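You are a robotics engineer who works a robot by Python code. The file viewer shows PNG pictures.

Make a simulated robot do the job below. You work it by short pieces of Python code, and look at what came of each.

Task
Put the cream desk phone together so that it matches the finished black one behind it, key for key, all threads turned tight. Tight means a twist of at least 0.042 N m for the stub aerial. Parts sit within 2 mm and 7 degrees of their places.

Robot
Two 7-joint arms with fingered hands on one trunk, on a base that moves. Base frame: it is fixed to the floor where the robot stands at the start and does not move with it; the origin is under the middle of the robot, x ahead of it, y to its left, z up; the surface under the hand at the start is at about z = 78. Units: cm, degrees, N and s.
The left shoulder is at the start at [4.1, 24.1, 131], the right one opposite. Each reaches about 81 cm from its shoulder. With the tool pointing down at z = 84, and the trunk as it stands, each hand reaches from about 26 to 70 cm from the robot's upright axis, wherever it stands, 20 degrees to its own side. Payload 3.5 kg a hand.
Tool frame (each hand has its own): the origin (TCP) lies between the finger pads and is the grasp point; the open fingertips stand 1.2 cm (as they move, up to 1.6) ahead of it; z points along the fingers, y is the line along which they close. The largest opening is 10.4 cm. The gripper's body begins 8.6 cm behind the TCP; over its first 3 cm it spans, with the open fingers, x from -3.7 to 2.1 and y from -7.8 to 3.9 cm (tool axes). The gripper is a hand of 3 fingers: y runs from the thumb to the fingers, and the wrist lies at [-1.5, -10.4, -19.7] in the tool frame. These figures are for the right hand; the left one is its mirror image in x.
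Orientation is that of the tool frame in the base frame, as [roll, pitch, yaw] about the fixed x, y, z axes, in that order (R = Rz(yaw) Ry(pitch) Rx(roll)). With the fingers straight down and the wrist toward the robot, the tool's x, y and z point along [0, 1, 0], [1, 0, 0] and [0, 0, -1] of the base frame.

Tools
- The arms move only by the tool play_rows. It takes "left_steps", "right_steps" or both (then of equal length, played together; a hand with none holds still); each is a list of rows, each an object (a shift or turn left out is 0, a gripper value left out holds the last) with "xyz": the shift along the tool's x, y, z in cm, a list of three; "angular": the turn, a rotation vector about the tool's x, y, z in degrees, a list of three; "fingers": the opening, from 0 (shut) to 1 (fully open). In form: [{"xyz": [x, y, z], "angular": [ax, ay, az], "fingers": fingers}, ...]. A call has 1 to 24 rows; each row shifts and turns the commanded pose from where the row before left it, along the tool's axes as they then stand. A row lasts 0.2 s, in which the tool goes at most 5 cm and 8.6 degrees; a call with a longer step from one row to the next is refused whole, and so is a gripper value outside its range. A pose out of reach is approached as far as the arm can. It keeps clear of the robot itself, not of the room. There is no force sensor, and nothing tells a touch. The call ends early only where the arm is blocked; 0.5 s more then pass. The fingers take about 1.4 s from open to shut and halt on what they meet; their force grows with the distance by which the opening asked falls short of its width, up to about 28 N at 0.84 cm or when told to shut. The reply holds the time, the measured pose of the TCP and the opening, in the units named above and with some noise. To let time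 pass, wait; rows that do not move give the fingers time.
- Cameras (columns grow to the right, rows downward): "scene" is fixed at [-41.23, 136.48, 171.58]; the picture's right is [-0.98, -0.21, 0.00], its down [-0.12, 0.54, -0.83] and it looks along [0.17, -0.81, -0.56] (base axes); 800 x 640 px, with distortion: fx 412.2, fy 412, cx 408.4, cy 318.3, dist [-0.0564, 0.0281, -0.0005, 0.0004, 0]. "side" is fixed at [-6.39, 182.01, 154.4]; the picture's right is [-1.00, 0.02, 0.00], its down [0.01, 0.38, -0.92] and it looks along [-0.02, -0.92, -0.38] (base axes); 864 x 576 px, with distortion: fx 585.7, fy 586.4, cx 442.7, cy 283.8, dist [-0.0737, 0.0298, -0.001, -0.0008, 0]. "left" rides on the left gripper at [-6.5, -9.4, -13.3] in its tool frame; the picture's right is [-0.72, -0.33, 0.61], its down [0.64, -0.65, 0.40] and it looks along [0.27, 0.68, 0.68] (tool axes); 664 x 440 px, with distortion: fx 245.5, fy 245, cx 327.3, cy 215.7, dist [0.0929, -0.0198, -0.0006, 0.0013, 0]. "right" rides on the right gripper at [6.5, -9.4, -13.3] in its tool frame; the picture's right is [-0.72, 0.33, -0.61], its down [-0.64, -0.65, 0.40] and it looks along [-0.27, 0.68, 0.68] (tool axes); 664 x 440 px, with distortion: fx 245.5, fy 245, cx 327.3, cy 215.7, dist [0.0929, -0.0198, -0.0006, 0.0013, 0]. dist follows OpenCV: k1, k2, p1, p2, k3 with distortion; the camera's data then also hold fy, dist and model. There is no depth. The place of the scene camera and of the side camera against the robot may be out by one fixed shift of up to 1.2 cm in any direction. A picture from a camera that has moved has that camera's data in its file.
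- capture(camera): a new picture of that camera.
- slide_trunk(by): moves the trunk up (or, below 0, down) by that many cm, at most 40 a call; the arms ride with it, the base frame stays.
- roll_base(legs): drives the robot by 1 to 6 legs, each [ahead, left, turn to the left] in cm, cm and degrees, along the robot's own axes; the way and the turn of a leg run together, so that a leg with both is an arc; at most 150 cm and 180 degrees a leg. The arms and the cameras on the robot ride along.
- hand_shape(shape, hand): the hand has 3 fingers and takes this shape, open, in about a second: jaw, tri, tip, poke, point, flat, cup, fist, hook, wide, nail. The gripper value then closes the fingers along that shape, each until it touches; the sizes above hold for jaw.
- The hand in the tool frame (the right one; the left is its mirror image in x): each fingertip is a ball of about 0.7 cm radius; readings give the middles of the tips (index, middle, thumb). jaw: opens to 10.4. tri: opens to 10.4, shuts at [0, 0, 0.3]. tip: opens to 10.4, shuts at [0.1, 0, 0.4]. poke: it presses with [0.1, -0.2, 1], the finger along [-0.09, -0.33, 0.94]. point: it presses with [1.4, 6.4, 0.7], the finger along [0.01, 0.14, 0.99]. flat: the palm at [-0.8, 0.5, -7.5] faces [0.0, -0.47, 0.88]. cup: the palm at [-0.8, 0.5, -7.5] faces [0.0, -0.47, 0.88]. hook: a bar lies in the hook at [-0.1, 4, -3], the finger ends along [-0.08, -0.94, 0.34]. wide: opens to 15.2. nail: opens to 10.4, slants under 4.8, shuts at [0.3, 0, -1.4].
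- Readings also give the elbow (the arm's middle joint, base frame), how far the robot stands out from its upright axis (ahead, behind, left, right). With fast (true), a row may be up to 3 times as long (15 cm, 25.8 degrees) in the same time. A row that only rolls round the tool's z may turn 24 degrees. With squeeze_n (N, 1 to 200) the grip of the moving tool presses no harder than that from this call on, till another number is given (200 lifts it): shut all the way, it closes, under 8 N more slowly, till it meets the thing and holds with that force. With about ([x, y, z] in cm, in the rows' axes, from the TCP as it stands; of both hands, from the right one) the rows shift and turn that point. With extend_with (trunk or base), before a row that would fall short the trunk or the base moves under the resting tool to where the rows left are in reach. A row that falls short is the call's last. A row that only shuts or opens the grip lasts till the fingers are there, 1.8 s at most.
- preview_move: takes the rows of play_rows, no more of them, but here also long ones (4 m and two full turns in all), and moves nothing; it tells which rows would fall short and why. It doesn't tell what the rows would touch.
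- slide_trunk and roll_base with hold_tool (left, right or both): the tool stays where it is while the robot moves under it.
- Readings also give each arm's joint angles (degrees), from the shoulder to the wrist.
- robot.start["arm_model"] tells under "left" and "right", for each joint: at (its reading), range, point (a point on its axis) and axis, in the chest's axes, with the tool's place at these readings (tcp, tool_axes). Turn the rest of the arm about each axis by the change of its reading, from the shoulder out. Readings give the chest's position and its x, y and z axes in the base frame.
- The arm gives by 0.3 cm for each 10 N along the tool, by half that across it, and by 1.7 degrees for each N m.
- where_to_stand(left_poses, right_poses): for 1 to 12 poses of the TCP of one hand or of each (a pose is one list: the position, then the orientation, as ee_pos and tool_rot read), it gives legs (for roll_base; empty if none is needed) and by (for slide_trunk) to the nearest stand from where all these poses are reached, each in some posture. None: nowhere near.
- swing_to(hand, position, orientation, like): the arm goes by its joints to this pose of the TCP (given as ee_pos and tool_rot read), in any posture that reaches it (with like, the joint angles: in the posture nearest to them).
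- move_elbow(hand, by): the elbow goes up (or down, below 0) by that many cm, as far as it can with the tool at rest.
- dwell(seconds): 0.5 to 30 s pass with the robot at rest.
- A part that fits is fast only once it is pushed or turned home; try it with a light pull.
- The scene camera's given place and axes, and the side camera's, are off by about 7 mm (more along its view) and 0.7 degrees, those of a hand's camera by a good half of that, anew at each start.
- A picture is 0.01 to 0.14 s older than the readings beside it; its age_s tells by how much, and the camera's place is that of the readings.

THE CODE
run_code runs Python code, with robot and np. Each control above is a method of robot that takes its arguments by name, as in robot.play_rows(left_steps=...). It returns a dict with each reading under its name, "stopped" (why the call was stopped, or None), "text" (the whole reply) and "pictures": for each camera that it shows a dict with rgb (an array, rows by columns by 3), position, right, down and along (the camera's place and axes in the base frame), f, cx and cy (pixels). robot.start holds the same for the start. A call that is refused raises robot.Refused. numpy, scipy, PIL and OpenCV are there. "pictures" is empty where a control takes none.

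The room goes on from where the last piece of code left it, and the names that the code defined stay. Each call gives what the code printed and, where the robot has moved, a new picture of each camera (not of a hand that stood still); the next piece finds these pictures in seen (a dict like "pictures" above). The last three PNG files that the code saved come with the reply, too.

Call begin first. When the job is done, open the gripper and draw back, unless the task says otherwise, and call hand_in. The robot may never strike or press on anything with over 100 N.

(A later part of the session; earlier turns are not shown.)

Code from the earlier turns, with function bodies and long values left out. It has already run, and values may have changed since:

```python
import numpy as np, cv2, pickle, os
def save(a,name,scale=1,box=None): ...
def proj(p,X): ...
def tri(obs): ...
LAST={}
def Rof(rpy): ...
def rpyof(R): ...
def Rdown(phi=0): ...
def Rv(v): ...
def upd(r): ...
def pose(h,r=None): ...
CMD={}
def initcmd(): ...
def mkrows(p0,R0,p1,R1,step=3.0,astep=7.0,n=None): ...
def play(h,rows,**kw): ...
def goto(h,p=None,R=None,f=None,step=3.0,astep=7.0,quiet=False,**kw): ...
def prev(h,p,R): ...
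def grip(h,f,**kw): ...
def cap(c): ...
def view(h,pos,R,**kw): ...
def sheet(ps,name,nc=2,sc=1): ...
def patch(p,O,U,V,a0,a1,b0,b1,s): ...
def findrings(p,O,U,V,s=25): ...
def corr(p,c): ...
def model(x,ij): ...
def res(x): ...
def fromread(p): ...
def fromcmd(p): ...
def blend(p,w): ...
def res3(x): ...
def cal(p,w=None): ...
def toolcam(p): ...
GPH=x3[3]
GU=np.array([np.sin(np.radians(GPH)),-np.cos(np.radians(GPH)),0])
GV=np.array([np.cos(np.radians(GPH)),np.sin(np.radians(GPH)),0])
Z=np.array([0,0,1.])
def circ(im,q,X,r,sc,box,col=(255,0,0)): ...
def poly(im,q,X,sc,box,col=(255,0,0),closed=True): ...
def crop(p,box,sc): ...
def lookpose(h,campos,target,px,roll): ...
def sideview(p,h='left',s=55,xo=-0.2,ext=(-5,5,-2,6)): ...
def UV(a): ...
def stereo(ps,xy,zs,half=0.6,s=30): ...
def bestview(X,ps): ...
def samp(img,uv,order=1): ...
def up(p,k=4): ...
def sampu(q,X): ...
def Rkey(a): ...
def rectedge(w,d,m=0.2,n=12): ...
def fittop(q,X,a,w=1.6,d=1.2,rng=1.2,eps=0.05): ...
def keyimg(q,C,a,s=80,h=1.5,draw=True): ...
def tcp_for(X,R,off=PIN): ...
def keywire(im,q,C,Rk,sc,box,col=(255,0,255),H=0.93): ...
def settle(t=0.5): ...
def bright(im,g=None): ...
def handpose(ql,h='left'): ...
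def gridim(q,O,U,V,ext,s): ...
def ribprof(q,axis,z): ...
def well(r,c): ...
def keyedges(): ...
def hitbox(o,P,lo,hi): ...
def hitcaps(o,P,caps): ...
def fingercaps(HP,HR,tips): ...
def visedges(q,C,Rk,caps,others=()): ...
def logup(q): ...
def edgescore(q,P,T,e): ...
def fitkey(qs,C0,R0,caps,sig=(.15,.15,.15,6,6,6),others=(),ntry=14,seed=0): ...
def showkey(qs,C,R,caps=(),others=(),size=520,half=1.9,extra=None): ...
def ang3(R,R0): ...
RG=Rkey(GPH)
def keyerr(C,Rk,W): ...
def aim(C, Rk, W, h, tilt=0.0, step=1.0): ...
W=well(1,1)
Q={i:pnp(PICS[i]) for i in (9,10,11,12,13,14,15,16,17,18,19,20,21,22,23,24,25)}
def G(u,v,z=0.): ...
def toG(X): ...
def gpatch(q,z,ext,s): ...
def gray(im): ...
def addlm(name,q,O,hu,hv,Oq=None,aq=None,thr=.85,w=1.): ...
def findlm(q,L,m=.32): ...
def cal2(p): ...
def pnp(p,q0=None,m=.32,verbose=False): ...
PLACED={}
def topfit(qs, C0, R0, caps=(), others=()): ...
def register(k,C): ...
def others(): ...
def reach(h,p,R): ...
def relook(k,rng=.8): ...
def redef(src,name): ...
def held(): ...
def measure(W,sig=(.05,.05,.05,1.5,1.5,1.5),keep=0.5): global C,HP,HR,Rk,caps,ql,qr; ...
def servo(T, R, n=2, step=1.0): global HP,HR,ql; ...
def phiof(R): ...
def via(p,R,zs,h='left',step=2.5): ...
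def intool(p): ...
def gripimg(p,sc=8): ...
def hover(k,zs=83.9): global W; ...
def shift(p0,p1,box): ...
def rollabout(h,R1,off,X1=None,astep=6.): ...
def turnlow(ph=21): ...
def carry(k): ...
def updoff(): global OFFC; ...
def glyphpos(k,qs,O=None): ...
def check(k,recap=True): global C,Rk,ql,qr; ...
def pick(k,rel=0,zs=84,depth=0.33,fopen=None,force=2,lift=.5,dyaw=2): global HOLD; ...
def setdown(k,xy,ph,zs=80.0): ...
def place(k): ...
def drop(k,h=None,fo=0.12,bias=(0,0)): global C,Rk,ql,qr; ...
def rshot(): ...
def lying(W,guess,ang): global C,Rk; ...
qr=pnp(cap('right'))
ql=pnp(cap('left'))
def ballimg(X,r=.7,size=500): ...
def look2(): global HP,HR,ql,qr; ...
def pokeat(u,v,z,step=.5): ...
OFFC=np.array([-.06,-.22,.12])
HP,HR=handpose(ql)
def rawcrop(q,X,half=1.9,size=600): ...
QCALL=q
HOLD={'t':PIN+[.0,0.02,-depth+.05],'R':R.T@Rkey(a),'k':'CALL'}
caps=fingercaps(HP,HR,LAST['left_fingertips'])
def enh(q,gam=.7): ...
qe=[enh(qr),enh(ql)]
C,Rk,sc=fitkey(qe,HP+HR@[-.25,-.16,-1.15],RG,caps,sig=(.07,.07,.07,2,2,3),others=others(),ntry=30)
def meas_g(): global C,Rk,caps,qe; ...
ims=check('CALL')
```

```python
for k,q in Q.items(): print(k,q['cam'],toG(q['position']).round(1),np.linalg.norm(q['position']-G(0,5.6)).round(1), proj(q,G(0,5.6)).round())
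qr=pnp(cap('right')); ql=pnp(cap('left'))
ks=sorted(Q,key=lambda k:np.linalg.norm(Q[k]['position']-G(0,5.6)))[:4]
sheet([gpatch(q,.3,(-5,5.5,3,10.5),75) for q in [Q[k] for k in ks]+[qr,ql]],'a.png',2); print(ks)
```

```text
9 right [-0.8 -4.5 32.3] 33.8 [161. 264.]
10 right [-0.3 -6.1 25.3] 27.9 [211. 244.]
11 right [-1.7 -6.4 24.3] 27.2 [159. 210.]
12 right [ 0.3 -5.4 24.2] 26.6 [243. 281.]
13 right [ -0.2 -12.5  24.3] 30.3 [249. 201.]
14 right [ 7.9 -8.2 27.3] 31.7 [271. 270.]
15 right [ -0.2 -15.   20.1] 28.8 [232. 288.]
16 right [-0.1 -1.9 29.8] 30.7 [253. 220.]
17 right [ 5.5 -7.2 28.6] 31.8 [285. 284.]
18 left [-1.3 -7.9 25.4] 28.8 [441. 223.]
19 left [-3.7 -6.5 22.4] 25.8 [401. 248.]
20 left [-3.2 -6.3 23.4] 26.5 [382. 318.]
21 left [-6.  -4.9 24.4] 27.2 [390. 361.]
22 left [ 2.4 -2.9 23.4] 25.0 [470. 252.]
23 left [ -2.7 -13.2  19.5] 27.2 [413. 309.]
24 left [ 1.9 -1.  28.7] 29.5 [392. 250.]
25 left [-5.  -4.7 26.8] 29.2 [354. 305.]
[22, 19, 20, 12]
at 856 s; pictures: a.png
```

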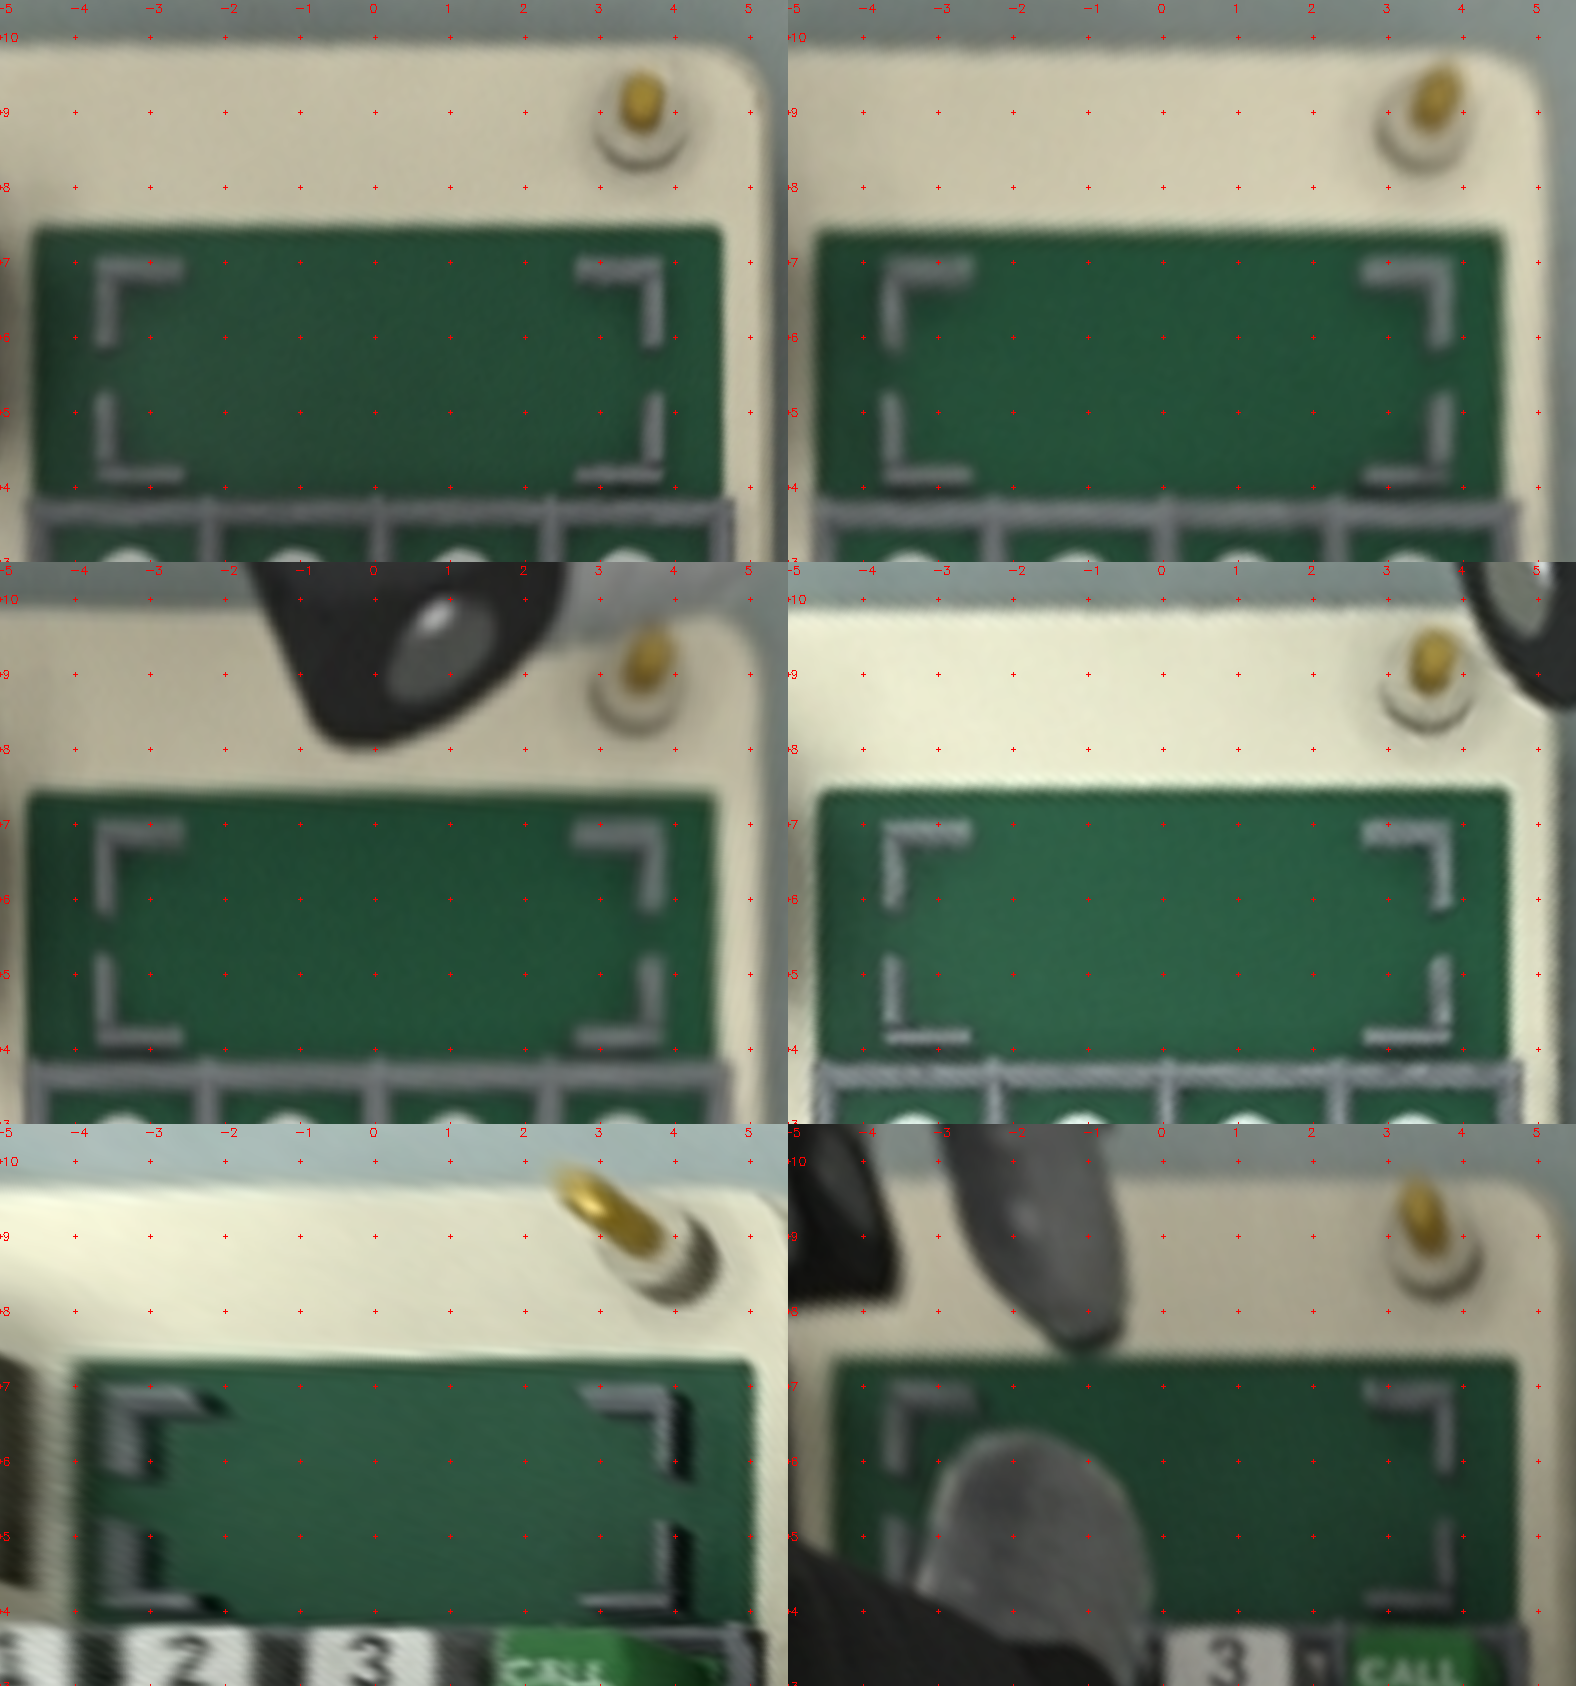

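```python
R=Rdown(GPH)
goto('left',CMD['left'][0]-4*GU-2*GV+[0,0,2],R,quiet=True)
goto('left',[46,24,91],R,quiet=True)
M={}
for i,(p,ph) in enumerate([([53,41,91],GPH),([60,43,91],GPH),([62,47,91],GPH-30),([58,39,91],GPH+45)]):
    print(prev('left',p,Rdown(ph)))
```

```text
every row is in reach
left fingertips at the last pose, as now bent (base frame): [[54.6, 40.8, 92.6], [52.5, 41.4, 96.0], [51.9, 40.1, 92.7]]
every row is in reach
left fingertips at the last pose, as now bent (base frame): [[61.6, 42.8, 92.6], [59.5, 43.4, 96.0], [58.9, 42.0, 92.7]]
left hand would fall short: row 8 (row 8: the arm is stretched; short by 1.2 cm and 1.0 degrees; the last pose is in reach with the trunk moved by -15.0 cm; with extend_with the robot looks for a place from which the rows are in reach)
left fingertips at the last pose, as now bent (base frame): [[63.5, 46.0, 92.6], [62.0, 47.5, 96.0], [60.8, 46.7, 92.7]]
every row is in reach
left fingertips at the last pose, as now bent (base frame): [[59.0, 39.8, 92.6], [57.2, 38.7, 96.0], [57.7, 37.3, 92.6]]
at 859 s; pictures: scene, left, side
```

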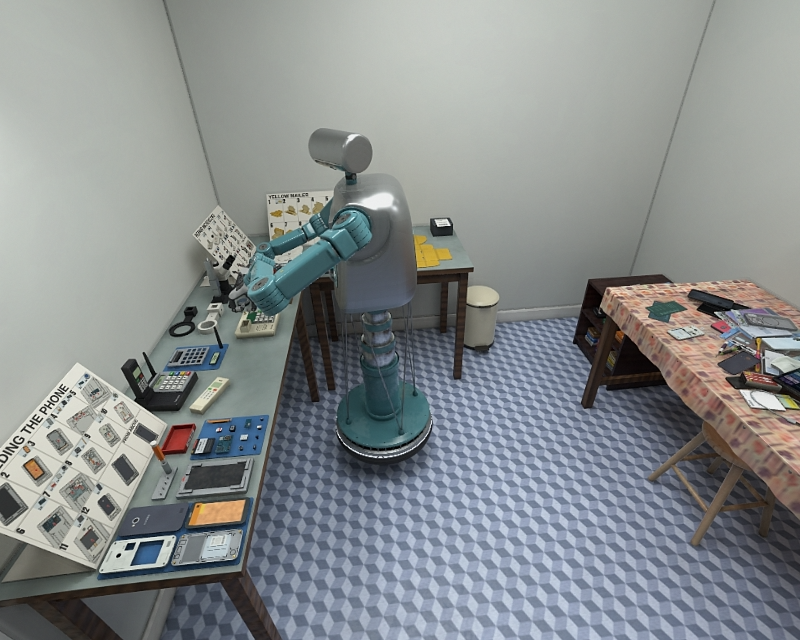

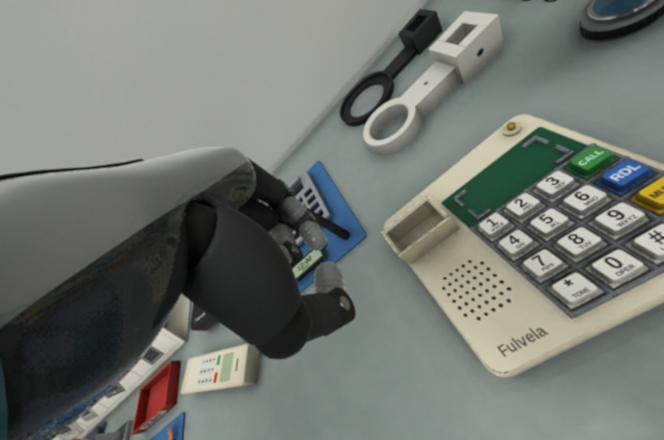

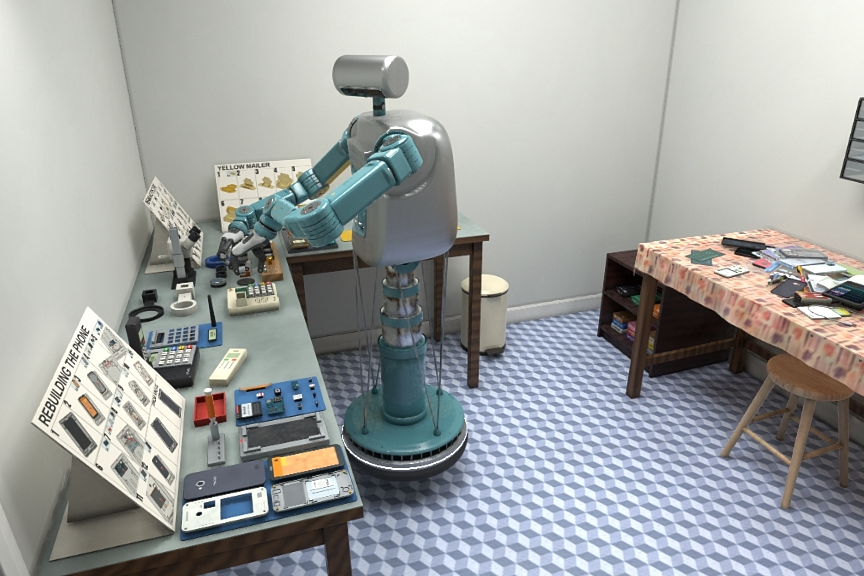

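```python
M={}
goto('left',[48,38,91],Rdown(GPH),quiet=True)
for i,(p,ph) in enumerate([([52,42,84],GPH),([58,42,85],GPH),([63,43,85],GPH),([58,41,85],GPH+40)]):
    t=prev('left',p,Rdown(ph))
    goto('left',p,Rdown(ph),quiet=False); settle(); M[i]=cal2(cap('left'))
sheet([M[i]['rgb'] for i in M],'a.png',2)
```

```text
left at [52.27 41.84 84.22] err [ 0.27 -0.16  0.22] [ 0.5 -0.  -0.5] gap 1.38 t 861.2
left at [58.09 41.69 85.33] err [ 0.09 -0.31  0.33] [ 0.5 -0.  -0.5] gap 1.38 t 863.0
left at [63.09 42.55 85.38] err [ 0.09 -0.45  0.38] [ 0.2  0.1 -0.5] gap 1.38 t 864.6
left at [58.15 40.79 85.04] err [ 0.15 -0.21  0.04] [ 0.3  0.1 -0.5] gap 1.38 t 866.8
at 867 s; pictures: scene, left, side, a.png
```

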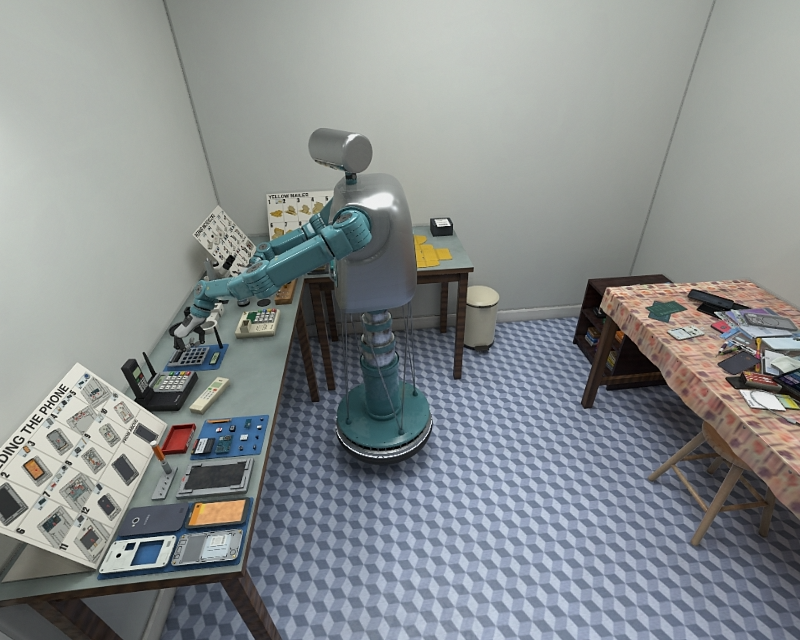

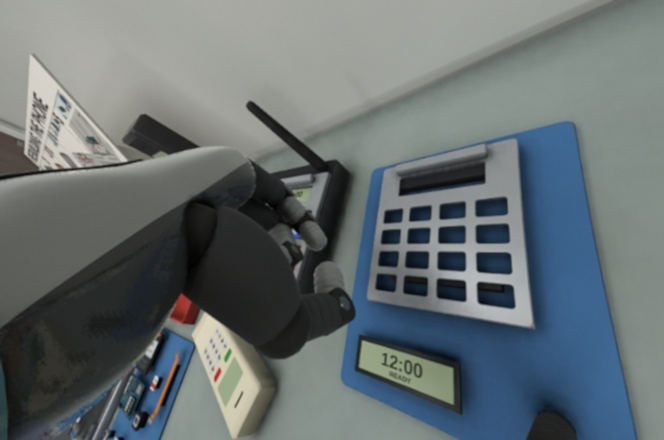

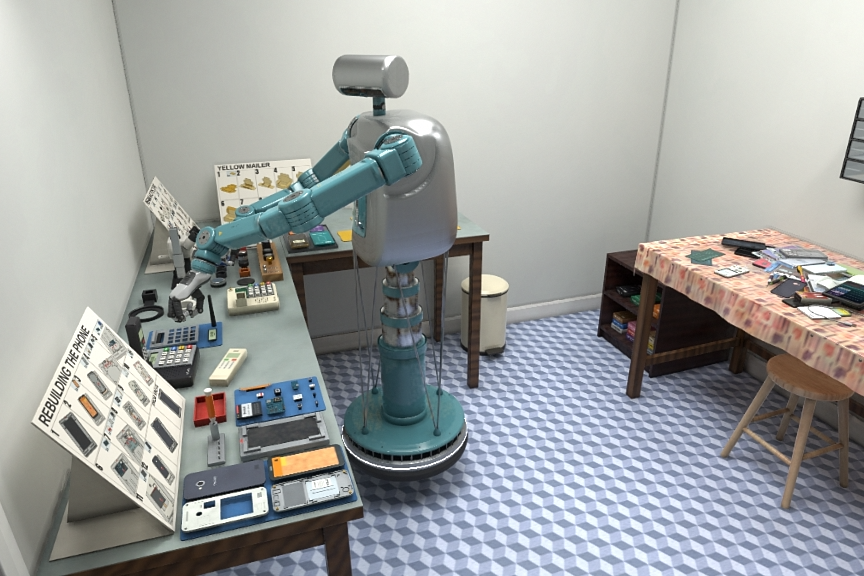

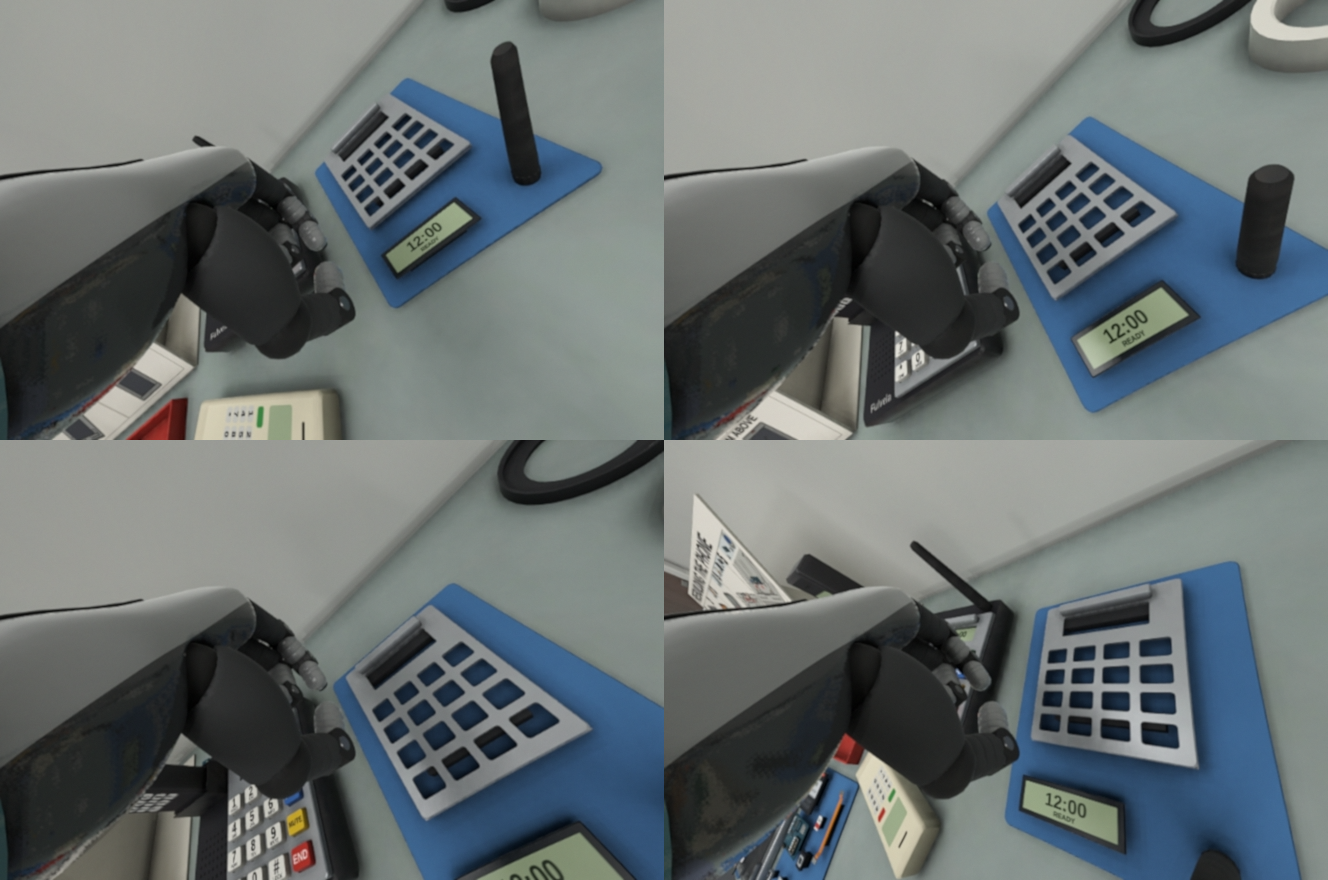

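```python
print(stereo([M[0],M[1],M[3]],(54.4,37.3),np.arange(78.2,80.2,.02),half=1.0))
print(stereo([M[0],M[1]],(54.4,37.3),np.arange(78.2,80.2,.02),half=1.0),stereo([M[1],M[3]],(54.4,37.3),np.arange(78.2,80.2,.02),half=1.0))
def zoom(q,X,half,size=700,g=1.5):
    im=rawcrop(q,np.array(X,float),half,size); return (255*(im/255.)**(1/g)).astype(np.uint8)
sheet([zoom(M[0],[54.4,37.3,78.8],6.5),zoom(M[1],[54.4,37.3,78.8],6.5),zoom(cal2(QCALL),[54.4,37.3,78.8],7) if 0 else zoom(QCALL,[54.4,37.3,78.8],7),zoom(M[3],[54.4,37.3,78.8],7)],'a.png',2)
```

```text
(np.float64(79.07999999999983), np.float32(0.88187504))
(np.float64(79.09999999999982), np.float32(0.90372545)) (np.float64(79.03999999999984), np.float32(0.94186187))
at 867 s; pictures: a.png
```

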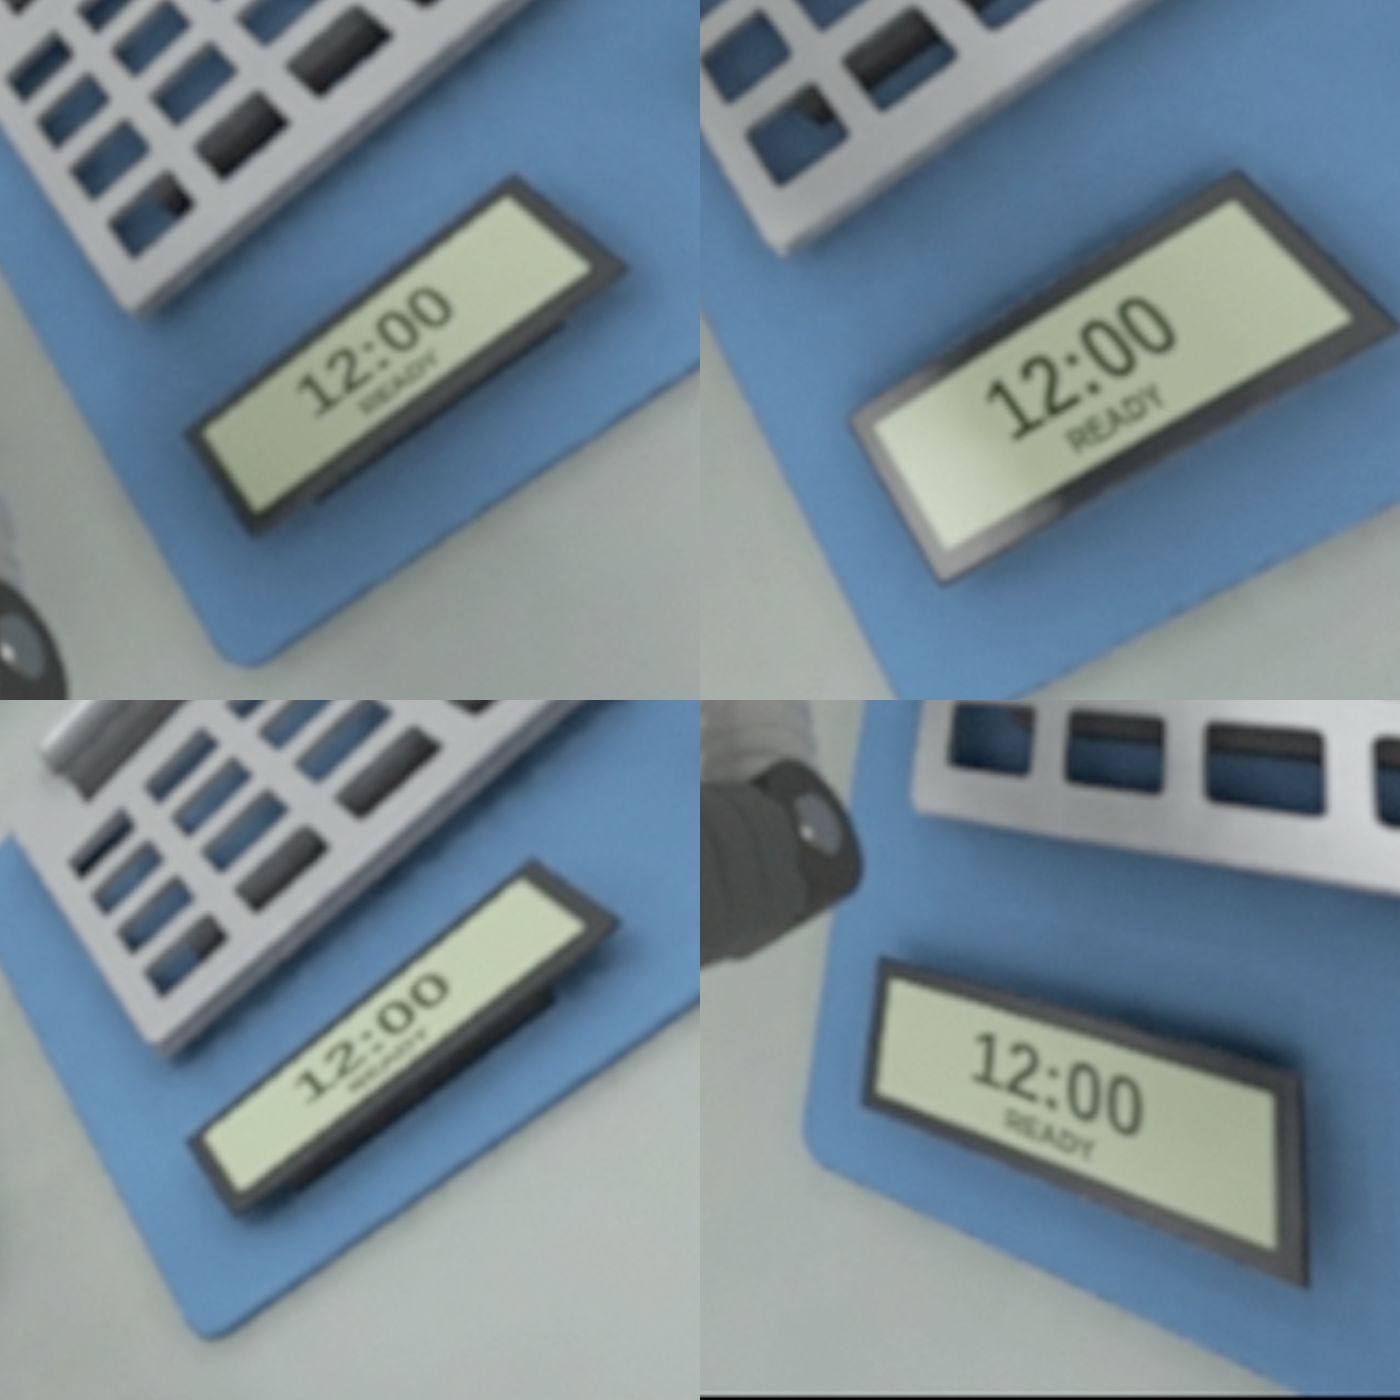

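```python
O=np.array([54.4,37.3,79.07])
sheet([gridim(dict(q,rgb=bright(q['rgb'],1.4)),O,GU,GV,(-5,5,-2.5,2.5),80) for q in [M[0],M[1],M[3],QCALL]],'a.png',2)
```

```text
at 867 s; pictures: a.png
```

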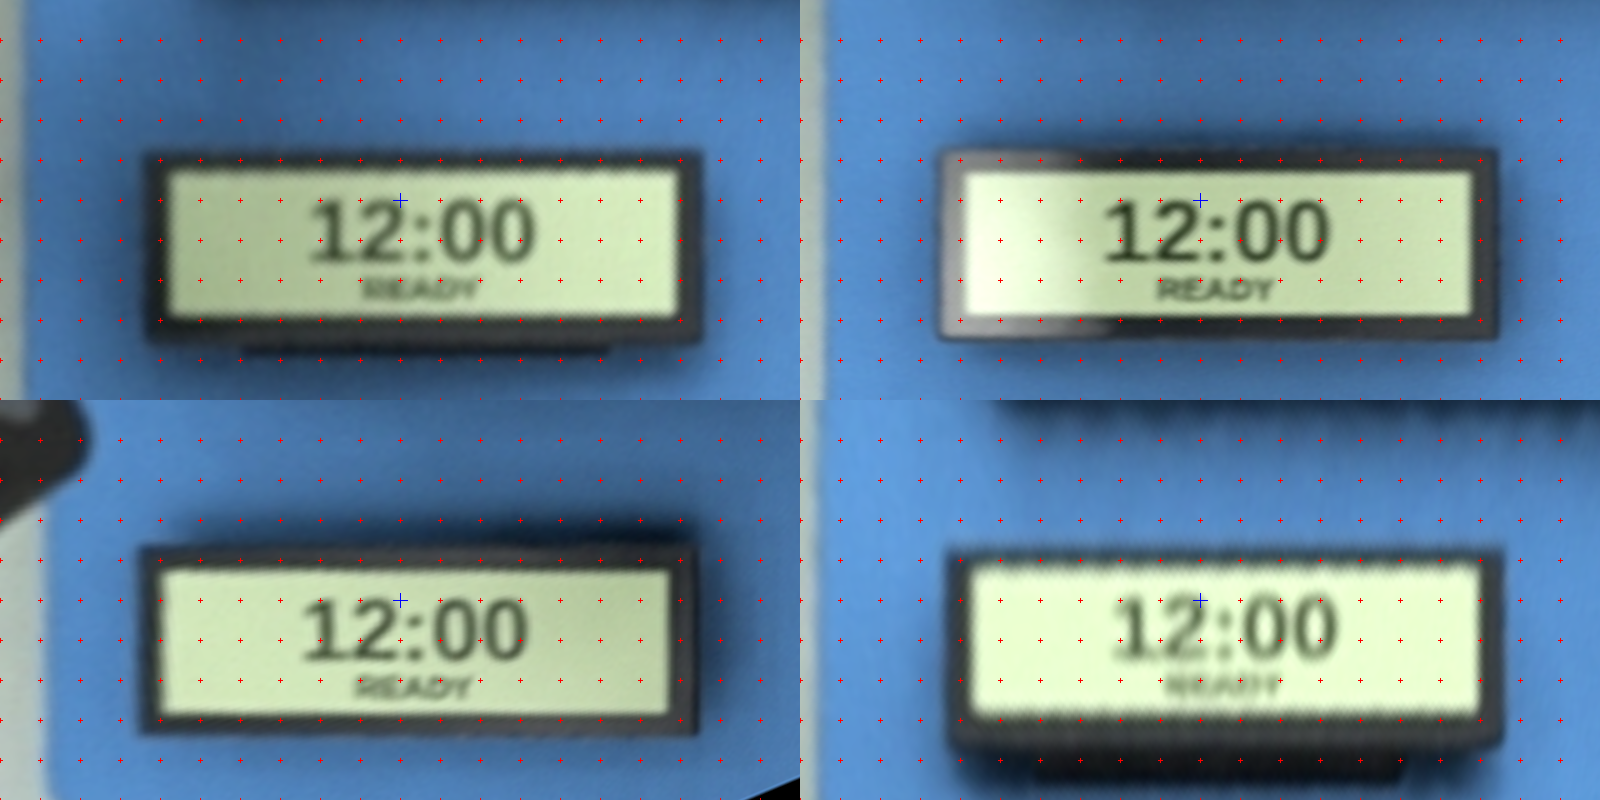

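```python
LC=O+.25*GU-.54*GV; print(LC)
R=Rdown(GPH+2)
goto('left',[55,40,85],R,quiet=True)
T=tcp_for(LC,R,np.array([-.27,-.2,-.9]))-OFFC
goto('left',T+[0,0,3],R)
for f in (.2,.24,.28,.32,.36):
    grip('left',f); r=settle(); print(f,r['left_finger_gap'],r['left_fingertips'])
p=cap('left'); q=cal2(p)
save(gridim(dict(q,rgb=bright(q['rgb'],1.4)),LC,GU,GV,(-5,5,-2.5,2.5),80),'a.png')
```

```text
[53.964 36.895 79.07 ]
left at [54.25 37.29 81.12] err [ 0.13 -0.15  0.07] [ 0.4 -0.1 -0.1] gap 1.38 t 869.8
0.2 2.08 [[-0.23, 1.86, -1.35], [0.92, -0.39, -4.88], [-0.24, -1.8, -1.56]]
0.24 2.43 [[-0.14, 2.05, -1.34], [0.92, -0.39, -4.88], [-0.21, -2.03, -1.44]]
0.28 2.91 [[-0.19, 2.17, -1.3], [0.92, -0.39, -4.88], [-0.21, -2.26, -1.49]]
0.32 3.36 [[-0.18, 2.38, -1.4], [0.92, -0.39, -4.88], [-0.16, -2.5, -1.44]]
0.36 3.7 [[-0.22, 2.59, -1.3], [0.92, -0.39, -4.88], [-0.19, -2.61, -1.47]]
at 875 s; pictures: scene, left, side, a.png
```

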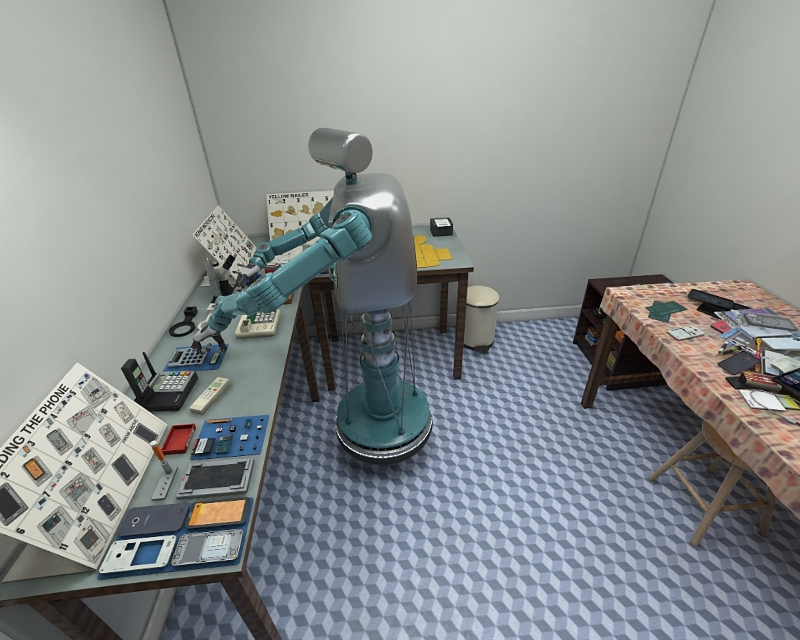

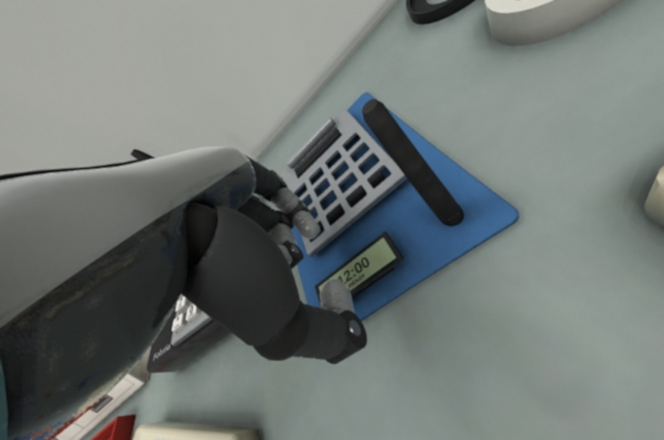

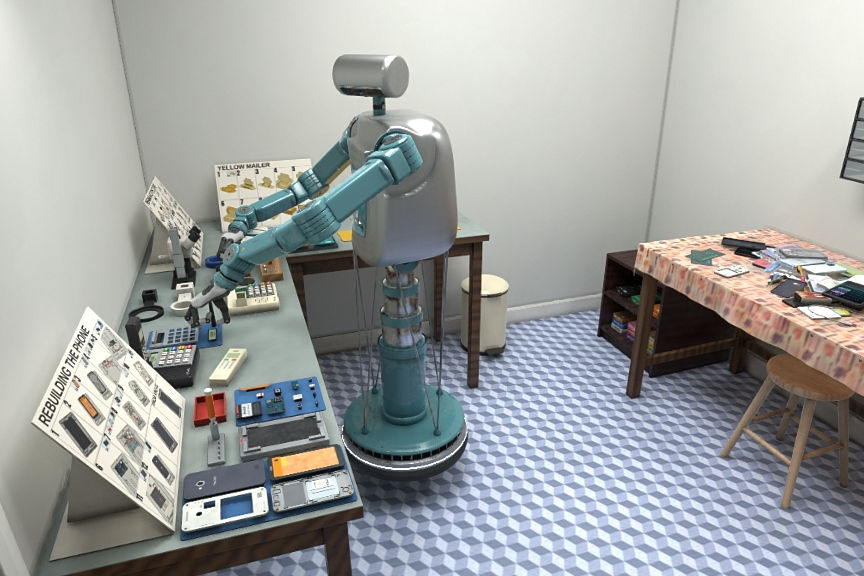

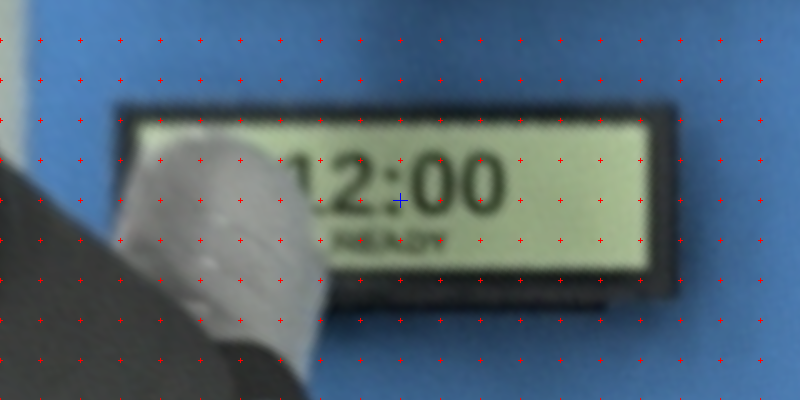

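```python
PO=np.array([64.5,38.5,0])
for du,dv in [(-2.3,-3.3),(0,-3.3),(2.3,-3.3),(-2.3,-.5),(0,-.5),(2.3,-.5),(0,1.3)]:
    X=PO+du*GU+dv*GV; print(du,dv,stereo([M[1],M[2],M[3]],X[:2],np.arange(78.2,81,.02),half=1.0))
```

```text
-2.3 -3.3 (np.float64(79.39999999999976), np.float32(0.94518304))
0 -3.3 (np.float64(79.39999999999976), np.float32(0.95638037))
2.3 -3.3 (np.float64(79.37999999999977), np.float32(0.95548874))
-2.3 -0.5 (np.float64(79.37999999999977), np.float32(0.9572897))
0 -0.5 (np.float64(79.39999999999976), np.float32(0.95986027))
2.3 -0.5 (np.float64(79.35999999999977), np.float32(0.9653104))
0 1.3 (np.float64(79.31999999999978), np.float32(0.9749772))
at 875 s; pictures: none, as the robot has not moved
```

```python
PO=np.array([64.5,38.5,79.38])
def gridim2(q,O,U,V,ext,s,g=1.3,step=1):
    im=patch(dict(q,rgb=bright(q['rgb'],g)),O,U,V,*ext,s)[0]
    for a in np.arange(np.ceil(ext[0]),ext[1],step):
        cv2.putText(im,'%g'%a,(int((a-ext[0])*s)-6,12),0,.4,(255,0,0),1)
        for b in np.arange(np.ceil(ext[2]),ext[3],step): cv2.drawMarker(im,(int((a-ext[0])*s),int((ext[3]-b)*s)),(255,0,0) if a or b else (0,0,255),0,5 if a or b else 15,1)
    for b in np.arange(np.ceil(ext[2]),ext[3],step): cv2.putText(im,'%g'%b,(2,int((ext[3]-b)*s)+4),0,.4,(255,0,0),1)
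    return im
sheet([gridim2(q,PO,GU,GV,(-7,7,-7.5,8.5),50) for q in [M[0],M[1],M[2],M[3]]],'a.png',2)
for i in M: print((M[i]['position']-PO)@np.array([GU,GV,Z]).T)
```

```text
[ -0.769 -19.764  17.163]
[  1.124 -14.137  18.181]
[ 1.744 -9.09  18.179]
[ 6.355 -8.325 18.113]
at 875 s; pictures: a.png
```

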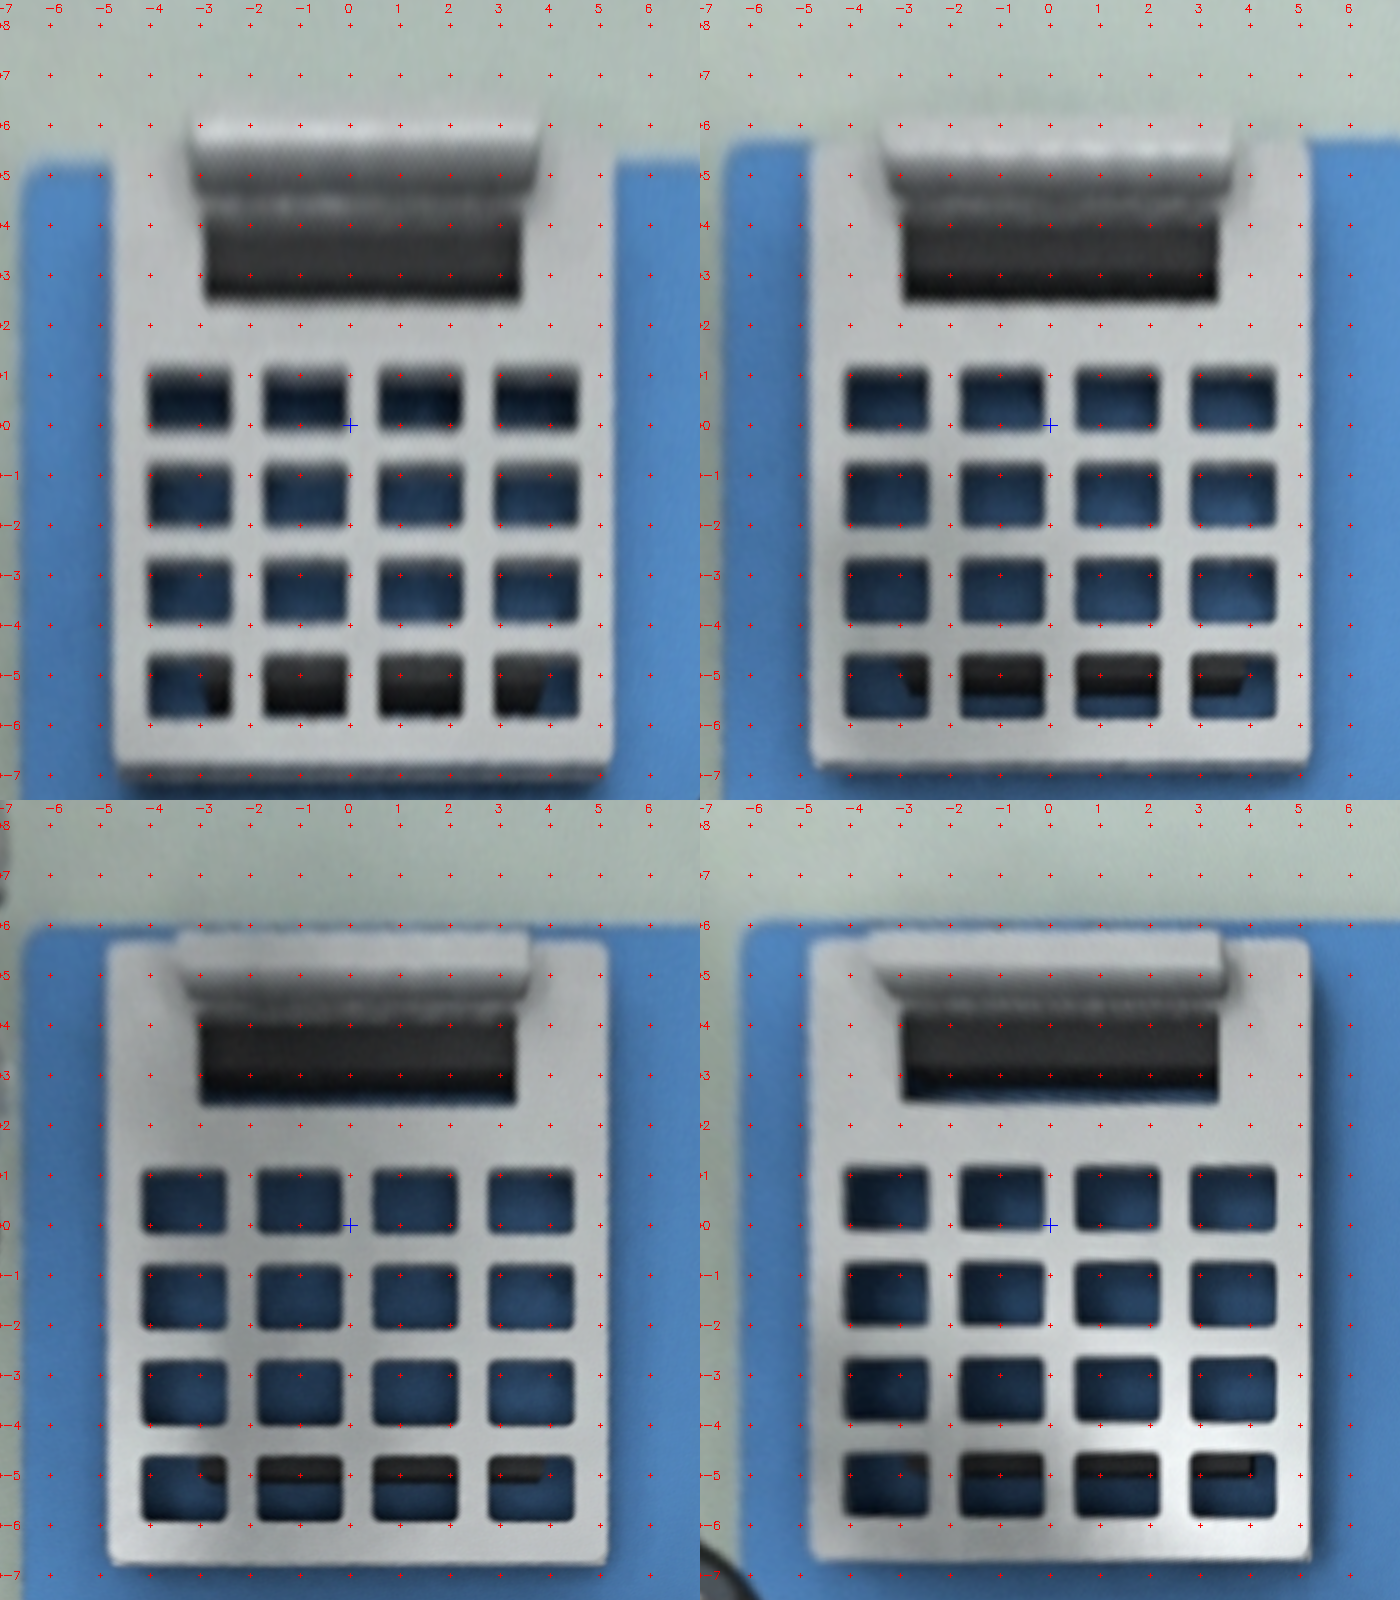

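```python
LC=LC-.07*GU+.03*GV
grip('left',.29)
R=Rdown(GPH); TL=np.array([-.21,0.,-1.07])
T=tcp_for(LC,R,TL)-OFFC
goto('left',T+[0,0,1.2],R,step=1); settle(); q=cal2(cap('left')); print(handpose(q)[0]-CMD['left'][0])
im0=gridim(dict(q,rgb=bright(q['rgb'],1.4)),LC,GU,GV,(-5,5,-2.5,2.5),80)
goto('left',T+[0,0,.6],R,step=.6); settle(); q=cal2(cap('left')); print(handpose(q)[0]-CMD['left'][0])
im1=gridim(dict(q,rgb=bright(q['rgb'],1.4)),LC,GU,GV,(-5,5,-2.5,2.5),80)
HP,HR=handpose(q); print('LCD in hand',HR.T@(LC-HP), LAST['left_fingertips'])
sheet([im0,im1,cv2.resize(zoom(q,LC,5,800)[200:600],(800,400))],'a.png',2)
```

```text
left at [53.97 37.21 79.21] err [ 0.   -0.18  0.13] [ 0.3 -0.  -0.5] gap 3.05 t 877.7
[-0.015 -0.229  0.132]
left at [54.07 37.12 78.59] err [ 0.1  -0.27  0.11] [ 0.4  0.  -0.5] gap 3.05 t 878.6
[-0.015 -0.246  0.108]
LCD in hand [-0.17  -0.034 -0.483] [[-0.26, 2.25, -1.38], [0.92, -0.41, -4.66], [-0.14, -2.28, -1.47]]
at 879 s; pictures: scene, left, side, a.png
```

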